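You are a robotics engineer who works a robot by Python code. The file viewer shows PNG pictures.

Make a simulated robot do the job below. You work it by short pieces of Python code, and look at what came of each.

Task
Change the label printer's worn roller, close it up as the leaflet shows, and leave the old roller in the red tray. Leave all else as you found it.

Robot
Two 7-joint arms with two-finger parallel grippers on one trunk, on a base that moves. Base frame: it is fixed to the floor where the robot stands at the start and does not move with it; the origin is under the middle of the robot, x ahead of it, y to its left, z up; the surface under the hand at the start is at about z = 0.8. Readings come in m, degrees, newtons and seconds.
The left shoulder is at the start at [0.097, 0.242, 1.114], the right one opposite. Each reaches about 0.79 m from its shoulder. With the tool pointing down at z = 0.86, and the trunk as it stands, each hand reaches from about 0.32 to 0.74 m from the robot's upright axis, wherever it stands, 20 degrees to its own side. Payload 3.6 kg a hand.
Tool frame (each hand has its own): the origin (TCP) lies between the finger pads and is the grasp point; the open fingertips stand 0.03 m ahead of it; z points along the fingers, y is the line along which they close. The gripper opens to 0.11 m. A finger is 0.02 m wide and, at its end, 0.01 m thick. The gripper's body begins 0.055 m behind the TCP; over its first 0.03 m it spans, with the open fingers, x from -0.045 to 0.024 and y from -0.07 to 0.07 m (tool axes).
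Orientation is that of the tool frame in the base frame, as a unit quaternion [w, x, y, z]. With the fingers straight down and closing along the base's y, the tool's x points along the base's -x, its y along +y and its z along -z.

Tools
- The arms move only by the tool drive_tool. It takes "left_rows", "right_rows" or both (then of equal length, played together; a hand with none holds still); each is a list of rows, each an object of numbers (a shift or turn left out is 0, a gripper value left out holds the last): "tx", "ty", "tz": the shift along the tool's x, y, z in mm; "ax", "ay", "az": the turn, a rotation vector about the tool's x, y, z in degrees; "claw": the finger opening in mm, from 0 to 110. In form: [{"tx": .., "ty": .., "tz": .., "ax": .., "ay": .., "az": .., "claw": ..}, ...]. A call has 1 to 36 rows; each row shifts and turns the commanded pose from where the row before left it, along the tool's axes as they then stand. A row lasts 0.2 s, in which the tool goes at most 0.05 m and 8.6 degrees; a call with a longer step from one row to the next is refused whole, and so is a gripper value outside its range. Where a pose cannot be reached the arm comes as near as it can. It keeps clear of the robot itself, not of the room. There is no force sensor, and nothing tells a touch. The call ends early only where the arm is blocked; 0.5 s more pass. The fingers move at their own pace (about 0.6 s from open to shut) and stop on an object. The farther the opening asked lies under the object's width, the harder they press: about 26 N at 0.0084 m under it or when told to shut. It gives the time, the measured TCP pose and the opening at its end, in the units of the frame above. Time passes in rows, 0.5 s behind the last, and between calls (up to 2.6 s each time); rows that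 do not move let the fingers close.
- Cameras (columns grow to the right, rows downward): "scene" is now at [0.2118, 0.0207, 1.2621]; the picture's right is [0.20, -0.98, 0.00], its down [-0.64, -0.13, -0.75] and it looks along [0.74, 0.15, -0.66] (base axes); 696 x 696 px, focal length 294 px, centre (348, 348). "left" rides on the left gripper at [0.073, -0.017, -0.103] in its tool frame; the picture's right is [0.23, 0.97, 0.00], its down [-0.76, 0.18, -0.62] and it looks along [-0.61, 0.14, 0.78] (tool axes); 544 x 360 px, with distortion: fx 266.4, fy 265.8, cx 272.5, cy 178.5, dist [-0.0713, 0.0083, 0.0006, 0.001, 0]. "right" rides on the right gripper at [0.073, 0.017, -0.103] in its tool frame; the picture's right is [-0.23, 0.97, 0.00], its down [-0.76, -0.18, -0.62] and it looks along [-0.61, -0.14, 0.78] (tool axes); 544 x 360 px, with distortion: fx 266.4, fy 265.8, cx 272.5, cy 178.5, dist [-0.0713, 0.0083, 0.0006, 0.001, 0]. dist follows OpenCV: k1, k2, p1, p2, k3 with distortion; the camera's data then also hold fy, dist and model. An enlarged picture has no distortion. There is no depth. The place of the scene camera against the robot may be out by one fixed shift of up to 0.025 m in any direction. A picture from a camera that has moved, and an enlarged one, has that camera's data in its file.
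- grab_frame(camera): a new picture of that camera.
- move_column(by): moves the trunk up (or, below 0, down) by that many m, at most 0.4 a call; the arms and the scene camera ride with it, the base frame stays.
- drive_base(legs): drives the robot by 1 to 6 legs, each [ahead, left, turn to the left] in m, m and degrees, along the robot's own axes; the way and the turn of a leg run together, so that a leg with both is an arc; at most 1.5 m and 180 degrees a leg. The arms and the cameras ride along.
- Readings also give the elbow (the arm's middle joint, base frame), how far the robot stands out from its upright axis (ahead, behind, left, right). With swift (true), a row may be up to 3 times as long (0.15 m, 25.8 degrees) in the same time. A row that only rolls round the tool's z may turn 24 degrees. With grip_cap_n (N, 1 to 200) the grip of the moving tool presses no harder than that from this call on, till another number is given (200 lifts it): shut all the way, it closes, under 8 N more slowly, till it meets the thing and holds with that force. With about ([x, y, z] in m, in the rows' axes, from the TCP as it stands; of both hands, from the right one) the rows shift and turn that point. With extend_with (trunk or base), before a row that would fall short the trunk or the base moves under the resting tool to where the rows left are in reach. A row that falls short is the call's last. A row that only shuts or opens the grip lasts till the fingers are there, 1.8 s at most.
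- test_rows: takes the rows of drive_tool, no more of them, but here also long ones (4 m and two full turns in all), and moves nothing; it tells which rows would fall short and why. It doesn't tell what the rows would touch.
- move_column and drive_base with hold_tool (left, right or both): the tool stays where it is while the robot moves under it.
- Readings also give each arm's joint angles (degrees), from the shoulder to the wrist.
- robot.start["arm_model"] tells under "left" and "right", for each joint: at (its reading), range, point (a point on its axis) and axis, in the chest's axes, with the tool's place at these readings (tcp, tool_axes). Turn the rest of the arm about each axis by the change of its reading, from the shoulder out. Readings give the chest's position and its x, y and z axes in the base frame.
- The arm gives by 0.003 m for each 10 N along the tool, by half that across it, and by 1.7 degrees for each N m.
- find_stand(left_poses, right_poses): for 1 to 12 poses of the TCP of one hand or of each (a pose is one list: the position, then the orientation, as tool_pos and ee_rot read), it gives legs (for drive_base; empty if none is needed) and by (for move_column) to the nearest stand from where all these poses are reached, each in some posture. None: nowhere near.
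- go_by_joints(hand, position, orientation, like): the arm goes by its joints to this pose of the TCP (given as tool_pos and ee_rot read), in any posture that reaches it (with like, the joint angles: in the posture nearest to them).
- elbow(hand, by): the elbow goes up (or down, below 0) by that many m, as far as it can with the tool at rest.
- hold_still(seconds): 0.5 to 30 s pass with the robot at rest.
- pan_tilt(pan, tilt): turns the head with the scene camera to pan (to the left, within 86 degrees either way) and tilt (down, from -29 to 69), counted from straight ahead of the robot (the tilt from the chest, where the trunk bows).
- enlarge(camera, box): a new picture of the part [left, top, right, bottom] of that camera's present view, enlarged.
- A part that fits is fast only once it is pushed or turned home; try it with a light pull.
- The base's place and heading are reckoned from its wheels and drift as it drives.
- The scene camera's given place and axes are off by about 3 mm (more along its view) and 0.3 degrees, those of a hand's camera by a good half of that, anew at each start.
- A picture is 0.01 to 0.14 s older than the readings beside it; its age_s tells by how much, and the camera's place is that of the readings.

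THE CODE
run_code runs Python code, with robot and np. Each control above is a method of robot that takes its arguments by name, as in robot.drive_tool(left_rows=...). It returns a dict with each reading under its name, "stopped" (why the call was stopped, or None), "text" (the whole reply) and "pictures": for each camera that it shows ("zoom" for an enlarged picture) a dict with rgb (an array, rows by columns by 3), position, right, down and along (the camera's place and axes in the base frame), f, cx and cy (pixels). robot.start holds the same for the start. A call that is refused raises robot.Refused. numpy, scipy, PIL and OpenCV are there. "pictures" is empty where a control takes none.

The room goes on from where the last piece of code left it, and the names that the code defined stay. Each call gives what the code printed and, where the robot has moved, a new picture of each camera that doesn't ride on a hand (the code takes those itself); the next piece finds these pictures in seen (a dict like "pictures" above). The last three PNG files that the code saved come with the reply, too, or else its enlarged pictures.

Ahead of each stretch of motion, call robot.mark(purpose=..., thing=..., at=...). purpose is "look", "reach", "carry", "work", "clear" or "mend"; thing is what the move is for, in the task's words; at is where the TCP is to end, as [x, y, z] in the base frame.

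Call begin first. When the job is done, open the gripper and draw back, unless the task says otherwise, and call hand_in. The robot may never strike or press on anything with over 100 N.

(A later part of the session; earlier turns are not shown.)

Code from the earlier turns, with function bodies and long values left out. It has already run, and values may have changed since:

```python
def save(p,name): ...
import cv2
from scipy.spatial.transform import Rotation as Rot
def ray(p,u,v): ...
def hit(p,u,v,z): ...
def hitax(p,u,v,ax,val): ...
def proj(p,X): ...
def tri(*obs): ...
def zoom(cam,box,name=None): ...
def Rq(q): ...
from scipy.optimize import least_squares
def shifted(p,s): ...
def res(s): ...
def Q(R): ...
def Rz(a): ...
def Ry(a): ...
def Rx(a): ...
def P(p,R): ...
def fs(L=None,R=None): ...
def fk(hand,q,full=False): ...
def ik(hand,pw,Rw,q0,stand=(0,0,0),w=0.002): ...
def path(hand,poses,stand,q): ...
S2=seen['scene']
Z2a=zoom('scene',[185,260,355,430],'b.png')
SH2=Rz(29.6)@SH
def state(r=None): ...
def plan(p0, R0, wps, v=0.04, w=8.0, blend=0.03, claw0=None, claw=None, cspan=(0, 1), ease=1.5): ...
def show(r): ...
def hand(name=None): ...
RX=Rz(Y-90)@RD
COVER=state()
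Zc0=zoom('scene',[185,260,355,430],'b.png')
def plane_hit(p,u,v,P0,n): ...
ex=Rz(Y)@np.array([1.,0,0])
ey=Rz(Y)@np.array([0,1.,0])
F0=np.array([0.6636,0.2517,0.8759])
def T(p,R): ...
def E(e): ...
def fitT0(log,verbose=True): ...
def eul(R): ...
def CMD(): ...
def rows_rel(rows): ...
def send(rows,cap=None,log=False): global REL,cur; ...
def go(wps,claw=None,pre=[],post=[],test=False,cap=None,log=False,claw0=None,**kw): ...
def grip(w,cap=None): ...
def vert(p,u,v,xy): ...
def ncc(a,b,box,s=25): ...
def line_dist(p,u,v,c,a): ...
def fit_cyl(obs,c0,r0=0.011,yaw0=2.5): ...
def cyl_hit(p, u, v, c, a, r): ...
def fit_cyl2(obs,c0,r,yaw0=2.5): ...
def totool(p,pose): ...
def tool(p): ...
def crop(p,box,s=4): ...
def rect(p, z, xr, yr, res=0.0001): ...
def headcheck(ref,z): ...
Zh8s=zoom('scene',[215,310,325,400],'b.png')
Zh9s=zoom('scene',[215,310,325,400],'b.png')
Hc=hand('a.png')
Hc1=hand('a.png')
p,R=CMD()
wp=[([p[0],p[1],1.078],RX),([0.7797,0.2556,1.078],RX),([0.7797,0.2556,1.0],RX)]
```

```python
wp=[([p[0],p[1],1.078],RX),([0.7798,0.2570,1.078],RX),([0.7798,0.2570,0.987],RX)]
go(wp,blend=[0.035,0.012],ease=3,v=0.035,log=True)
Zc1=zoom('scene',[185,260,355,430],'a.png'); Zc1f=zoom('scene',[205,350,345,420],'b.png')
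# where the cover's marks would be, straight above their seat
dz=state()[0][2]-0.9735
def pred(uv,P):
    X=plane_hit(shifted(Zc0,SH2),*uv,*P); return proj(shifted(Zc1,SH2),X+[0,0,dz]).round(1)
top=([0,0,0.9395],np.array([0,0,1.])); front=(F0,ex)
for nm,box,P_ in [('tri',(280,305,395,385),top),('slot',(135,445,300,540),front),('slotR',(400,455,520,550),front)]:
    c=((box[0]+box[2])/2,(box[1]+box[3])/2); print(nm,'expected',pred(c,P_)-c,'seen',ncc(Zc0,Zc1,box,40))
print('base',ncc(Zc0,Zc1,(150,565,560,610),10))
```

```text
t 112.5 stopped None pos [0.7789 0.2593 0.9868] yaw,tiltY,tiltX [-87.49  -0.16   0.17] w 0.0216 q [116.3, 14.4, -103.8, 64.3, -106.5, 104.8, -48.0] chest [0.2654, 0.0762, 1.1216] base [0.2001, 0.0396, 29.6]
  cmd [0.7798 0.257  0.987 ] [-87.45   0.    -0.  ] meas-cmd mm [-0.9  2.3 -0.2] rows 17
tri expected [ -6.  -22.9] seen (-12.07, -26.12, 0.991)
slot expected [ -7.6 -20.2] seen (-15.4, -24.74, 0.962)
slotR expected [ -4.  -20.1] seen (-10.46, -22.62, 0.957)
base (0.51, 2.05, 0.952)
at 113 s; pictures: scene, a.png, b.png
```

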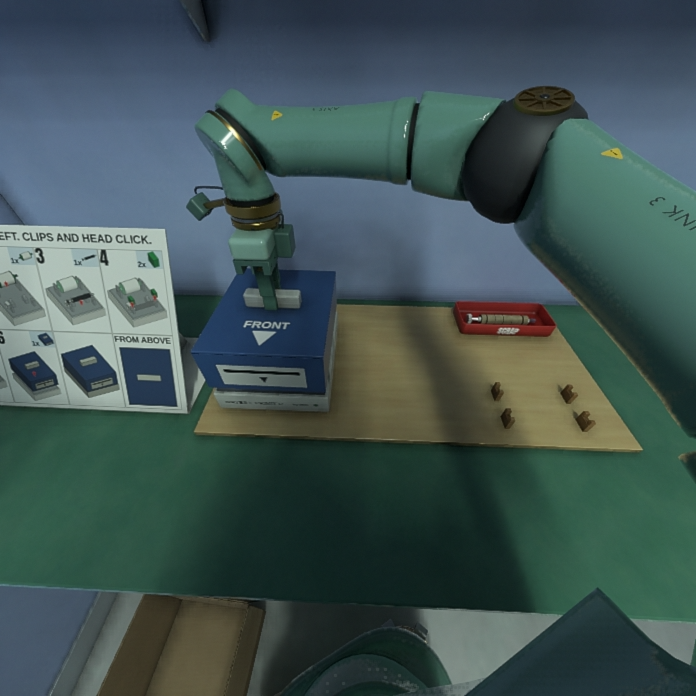

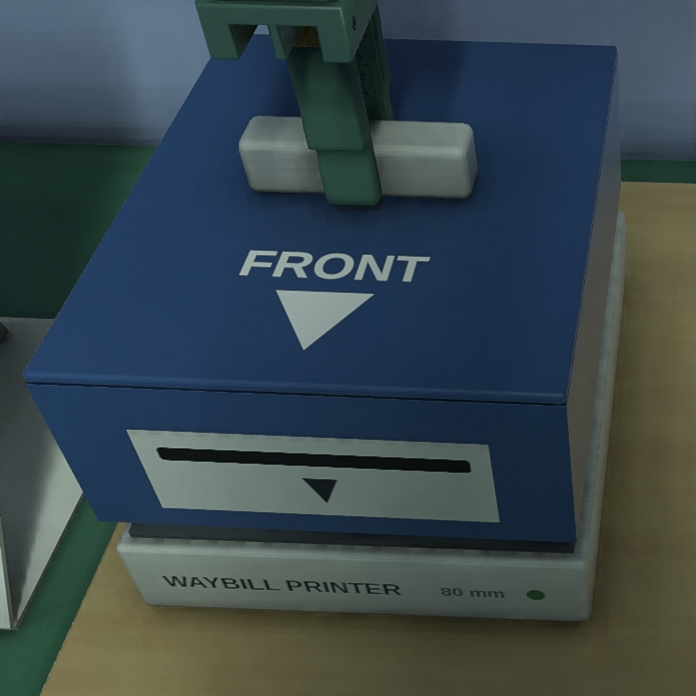

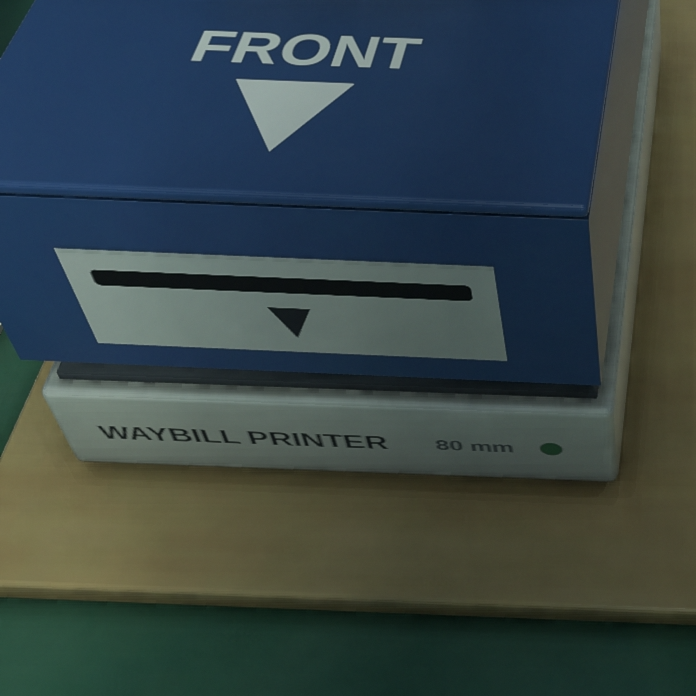

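```python
def gray(p): return cv2.cvtColor(np.asarray(p['rgb']).astype(np.uint8),cv2.COLOR_RGB2GRAY)
def track(a,b,pts,init,win=31):
    p0=np.array(pts,np.float32).reshape(-1,1,2); p1=(p0+np.array(init,np.float32).reshape(-1,1,2)).astype(np.float32)
    p1,s,e=cv2.calcOpticalFlowPyrLK(gray(a),gray(b),p0,p1,winSize=(win,win),maxLevel=1,flags=cv2.OPTFLOW_USE_INITIAL_FLOW)
    return p1.reshape(-1,2)
ref=Z2a; refS=shifted(ref,SH2)
basep=[(537,593),(175,579),(395,586),(452,590),(290,582)]
covp=[((318,373),top),((290,317),top),((384,320),top),((262,284),top),((432,285),top),((144,455),front),((498,467),front),((178,529),front),((509,541),front),((340,522),front),((175,477),front),((480,488),front),((233,60),top),((619,70),top)]
def coverfit(z,init):
    b1=track(ref,z,basep,[(0,2)]*len(basep)); db=(b1-np.array(basep)); print('base shift',db.round(1).tolist())
    # the camera turned a little: model as a roll plus shift of the picture
    bx=np.array(basep)[:,0]; k=np.polyfit(bx-348,db[:,1],1); sx=db[:,0].mean()
    c1=track(ref,z,[c for c,_ in covp],[init]*len(covp))
    c1=c1-np.array([sx,k[1]])
    X=np.array([plane_hit(refS,*c,*P_) for c,P_ in covp]); C=np.array([0.7795,0.256,0.95])
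    def f(x):
        Rm=Rot.from_rotvec(np.radians(x[3:6])).as_matrix()
        return np.r_[np.array([proj(refS,C+x[:3]/1000+Rm@(Xi-C)) for Xi in X]).ravel()-c1.ravel(),x[3:5]/0.5,(x[2]-dz*1000)/0.7]
    s=least_squares(f,[0,0,dz*1000,0,0,0],loss='soft_l1'); print('dx,dy,dz mm, rx,ry,rz deg',s.x.round(2)); print(s.fun.round(1))
    Rm=Rot.from_rotvec(np.radians(s.x[3:6])).as_matrix()
    for a,b in [(-1,1),(-1,-1),(1,-1),(1,1)]:
        v=ex*0.113*a+ey*0.093*b+np.array([0,0,-0.093]); print(' rim',a,b,(s.x[:3]+(Rm@v-v)*1000).round(1))
coverfit(Zc1,(-12,-23))
```

```text
base shift [[-1.2, 2.3], [0.8, 2.2], [-0.4, 2.2], [-0.7, 2.3], [0.1, 2.2]]
dx,dy,dz mm, rx,ry,rz deg [ 0.68  1.75 13.55  0.62 -0.66 -0.17]
[ 0.3  0.2  0.3  0.1 -0.   0.2 -0.3 -0.3 -0.1  0.1 -0.2  0.   0.5  0.4
 -0.5 -0.5 -0.  -0.2 -0.1 -0.4 -0.3 -0.1  0.3  0.2 11.8  3.6 -1.6 -1.2
  1.2 -1.3  0.4]
 rim -1 1 [ 2.   3.1 13.2]
 rim -1 -1 [ 1.5  3.1 11.3]
 rim 1 -1 [ 1.5  2.4 13.9]
 rim 1 1 [ 2.   2.4 15.9]
at 113 s; pictures: none, as the robot has not moved
```

```python
p,R=CMD()
R2=Rx(-0.35)@Ry(0.3)@RX
q=p+[-0.0009,-0.002,0]
go([(q+[0,0,-0.002],R2),([q[0],q[1],0.9715],R2)],v=0.003,blend=0.001,ease=1,post=[{}])
Zc2=zoom('scene',[185,260,355,430],'a.png'); Zc2f=zoom('scene',[205,350,345,420],'b.png')
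dz=state()[0][2]-0.9735
coverfit(Zc2,(0,2))
```

```text
t 114.2 stopped None pos [0.778 0.257 0.972] yaw,tiltY,tiltX [-87.41   0.15  -0.33] w 0.0216 q [114.8, 14.4, -104.1, 64.4, -106.7, 103.7, -47.5] chest [0.2653, 0.076, 1.1216] base [0.2002, 0.0396, 29.6]
  cmd [0.7789 0.255  0.9715] [-87.45   0.3   -0.35] meas-cmd mm [-0.9  2.   0.5] rows 8
base shift [[-1.3, 2.2], [0.7, 2.1], [-0.5, 2.2], [-0.8, 2.3], [0.0, 2.2]]
dx,dy,dz mm, rx,ry,rz deg [ 0.84  0.41 -1.68 -0.08  0.08 -0.1 ]
[ 0.  -0.   0.2  0.1 -0.2  0.  -0.2  0.2 -0.3  0.  -0.2  0.1  0.3 -0.4
 -0.2  0.3  0.3 -0.1  0.1  0.2 -0.2  0.1  0.3 -0.1  9.6 -1.6 -1.1  0.3
 -0.2  0.2 -0.3]
 rim -1 1 [ 0.9  0.5 -1.6]
 rim -1 -1 [ 0.6  0.5 -1.4]
 rim 1 -1 [ 0.6  0.1 -1.7]
 rim 1 1 [ 0.9  0.1 -2. ]
at 114 s; pictures: scene, a.png, b.png
```

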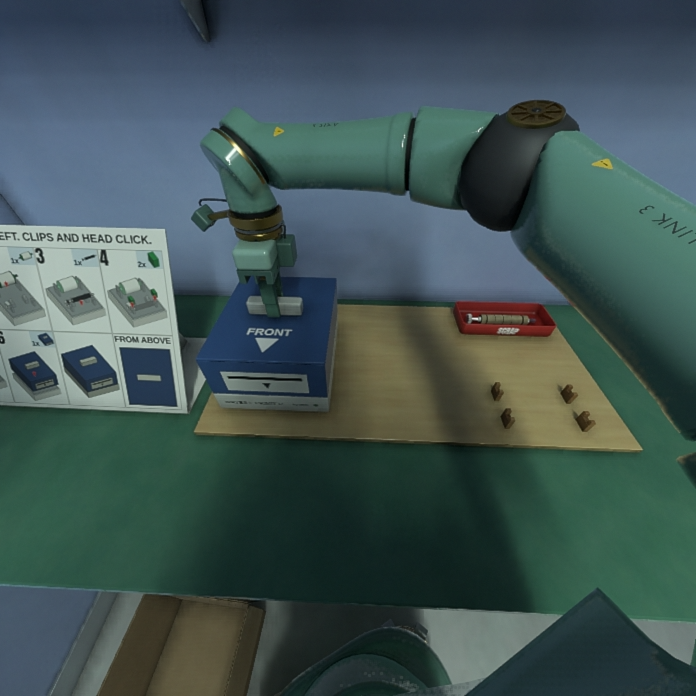

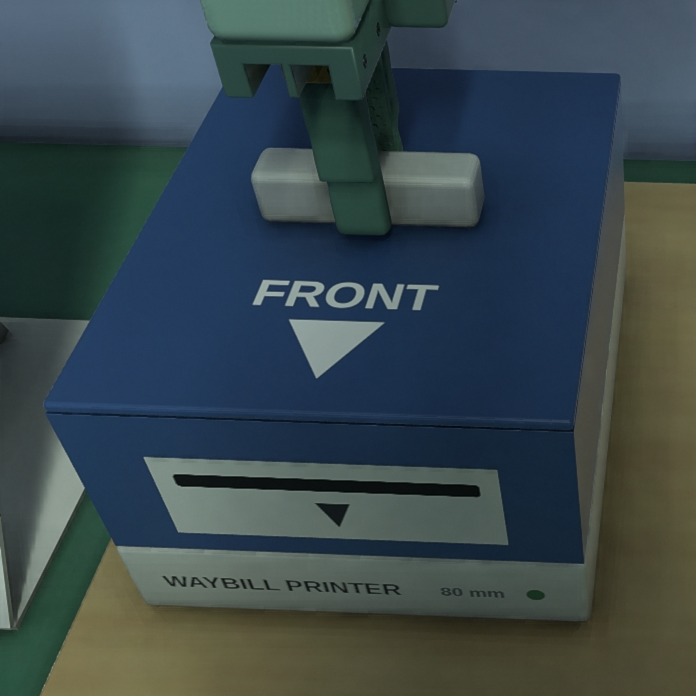

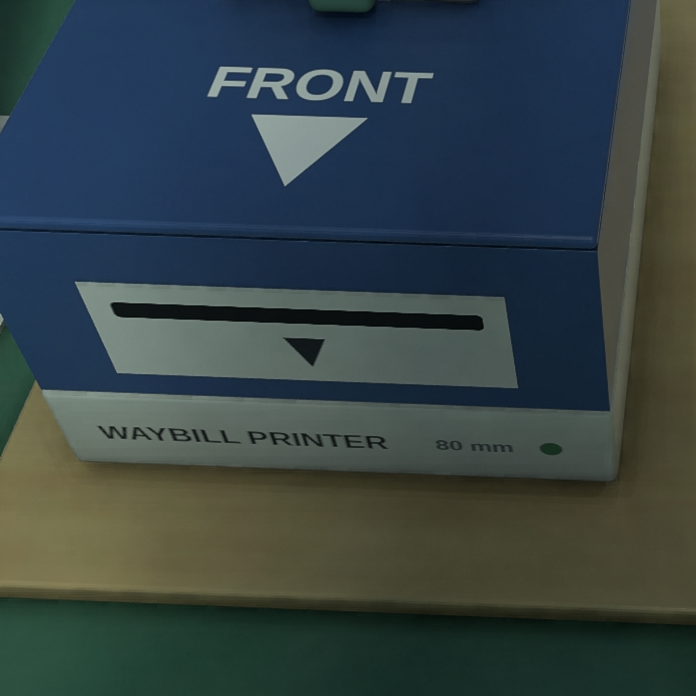

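```python
robot.mark(purpose='work',thing="label printer's cover",at=[0.7789,0.255,0.969])
send([{'tz':2.8},{}])
Zc3=zoom('scene',[185,260,355,430],'a.png')
print(ncc(Zc2,Zc3,(135,445,520,545),10),ncc(Zc2,Zc3,(150,565,560,610),10),ncc(Zc2,Zc3,(240,135,330,230),10))
```

```text
t 114.7 stopped None pos [0.7779 0.2566 0.9718] yaw,tiltY,tiltX [-8.741e+01  8.000e-02 -2.400e-01] w 0.0216 q [114.7, 14.5, -104.1, 64.5, -106.8, 103.6, -47.4] chest [0.2647, 0.0756, 1.1209] base [0.2002, 0.0396, 29.6]
  cmd [0.7789 0.255  0.9687] [-87.45   0.3   -0.35] meas-cmd mm [-1.   1.6  3.1] rows 2
(0.12, 0.98, 0.993) (0.2, -0.14, 0.988) (0.44, 1.1, 0.992)
at 115 s; pictures: scene, a.png
```

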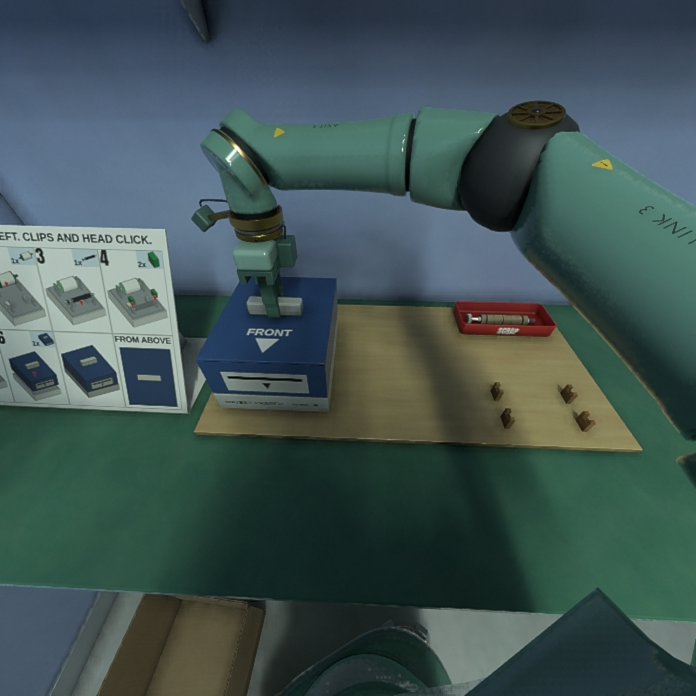

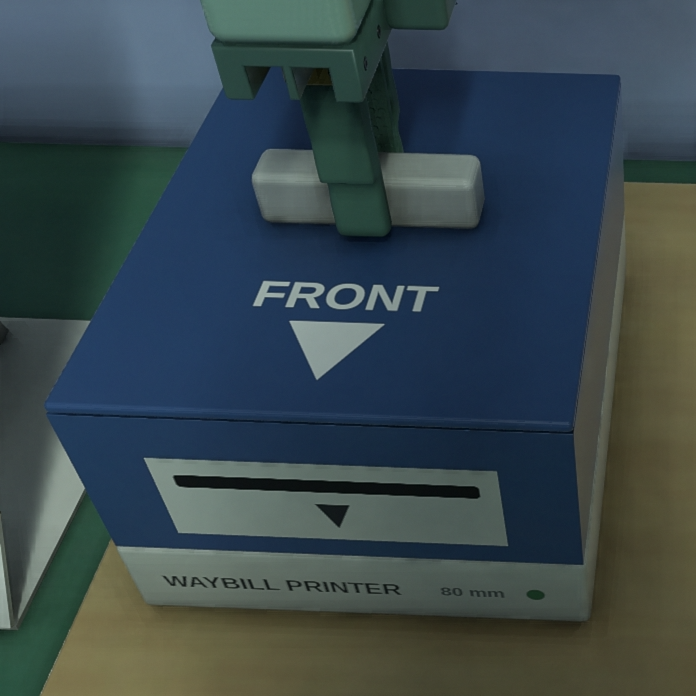

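```python
robot.mark(purpose='clear',thing="label printer's cover",at=[0.68,0.14,1.09])
p,R=CMD()
go([([p[0],p[1],1.06],R),([0.68,0.14,1.09],R)],pre=[{'tz':-3.0},{'claw':50}],claw=90,cspan=(0.1,0.9),blend=0.035,ease=2)
Zf=zoom('scene',[185,260,355,430],'a.png'); Zf2=zoom('scene',[445,265,565,365],'b.png'); Hf=hand('c.png')
dz=0; coverfit(Zf,(0,2))
print('leaflet',ncc(S2,seen['scene'],(20,240,170,400),8),'tray',ncc(S2,seen['scene'],(470,322,556,338),8),'base',ncc(S2,seen['scene'],(215,392,335,414),8))
```

```text
t 117.3 stopped None pos [0.6797 0.1417 1.0902] yaw,tiltY,tiltX [-87.41   0.24  -0.25] w 0.0891 q [132.6, 35.8, -98.6, 103.3, -102.1, 115.0, -34.5] chest [0.2649, 0.0756, 1.1208] base [0.2002, 0.0396, 29.6]
  cmd [0.68 0.14 1.09] [-87.45   0.3   -0.35] meas-cmd mm [-0.3  1.7  0.2] rows 10
base shift [[-1.4, 2.0], [0.8, 1.9], [-0.5, 2.0], [-0.8, 2.0], [0.1, 1.9]]
dx,dy,dz mm, rx,ry,rz deg [-0.55 -0.79 -0.55 -0.37 -0.36 -0.51]
[ -0.8   0.1   0.   -0.2  -0.4  -0.5  -0.1  -0.6   0.   -0.8  -0.6   0.
   0.1   0.3   0.7   0.1   1.    0.3   0.5   0.3  -0.2   0.2   0.4   0.3
   0.8  -2.8 -38.4  79.9  -0.7  -0.7  -0.8]
 rim -1 1 [ 0.8 -0.4 -1.8]
 rim -1 -1 [-0.8 -0.4 -0.6]
 rim 1 -1 [-0.8 -2.4  0.7]
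 rim 1 1 [ 0.9 -2.4 -0.5]
leaflet (1.18, 0.93, 0.803) tray (-1.28, 0.75, 0.94) base (0.23, 0.79, 0.954)
at 117 s; pictures: scene, a.png, b.png, c.png
```

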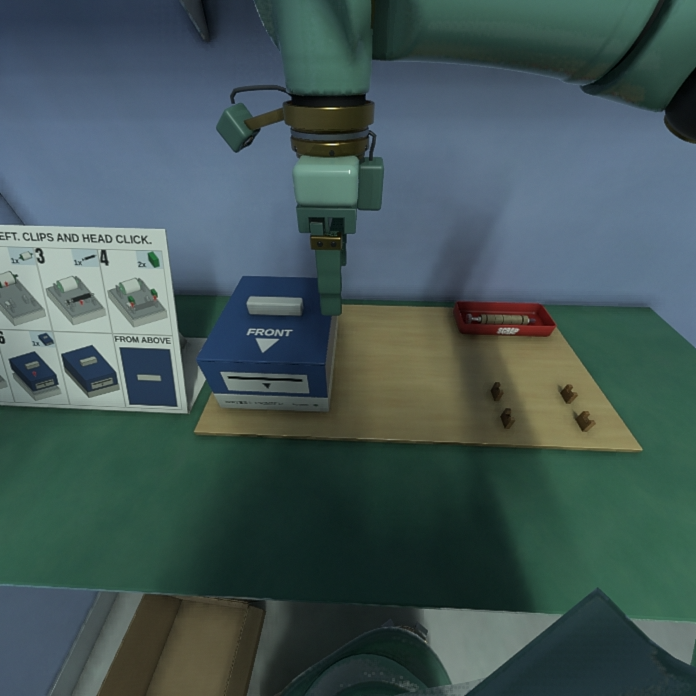

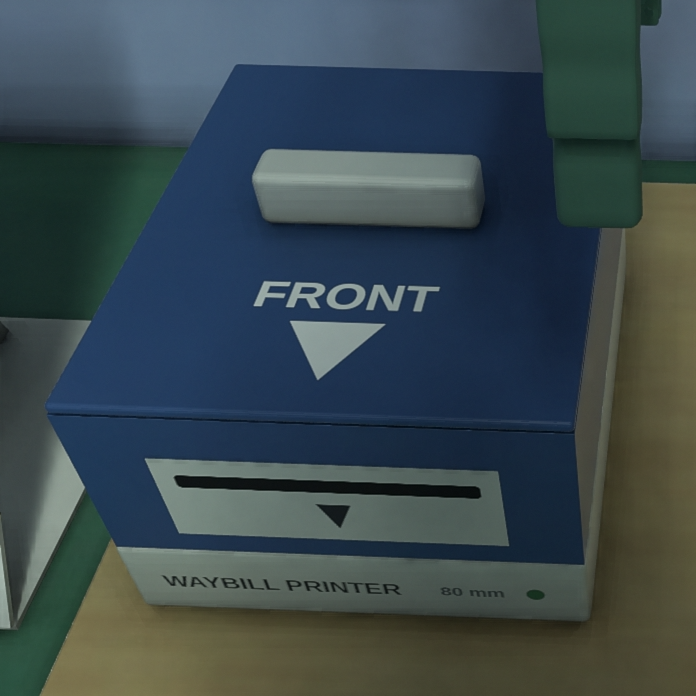

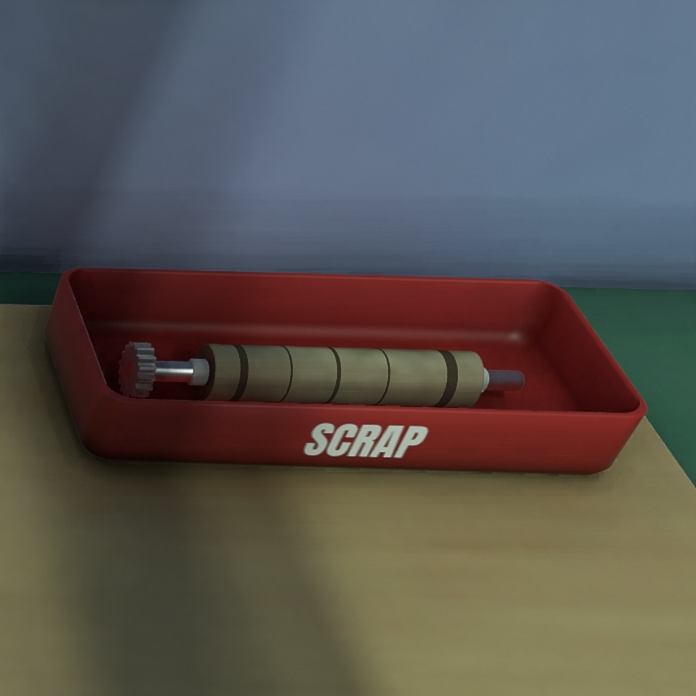

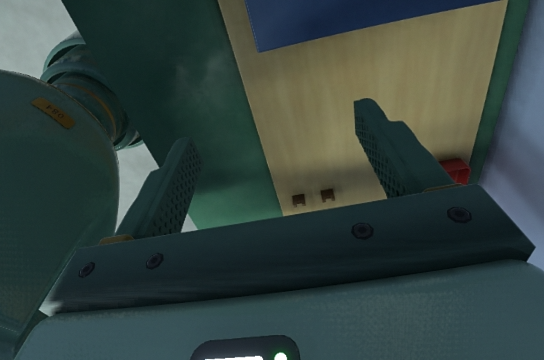

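Request:
hand_in()

```text
Handed in.
```

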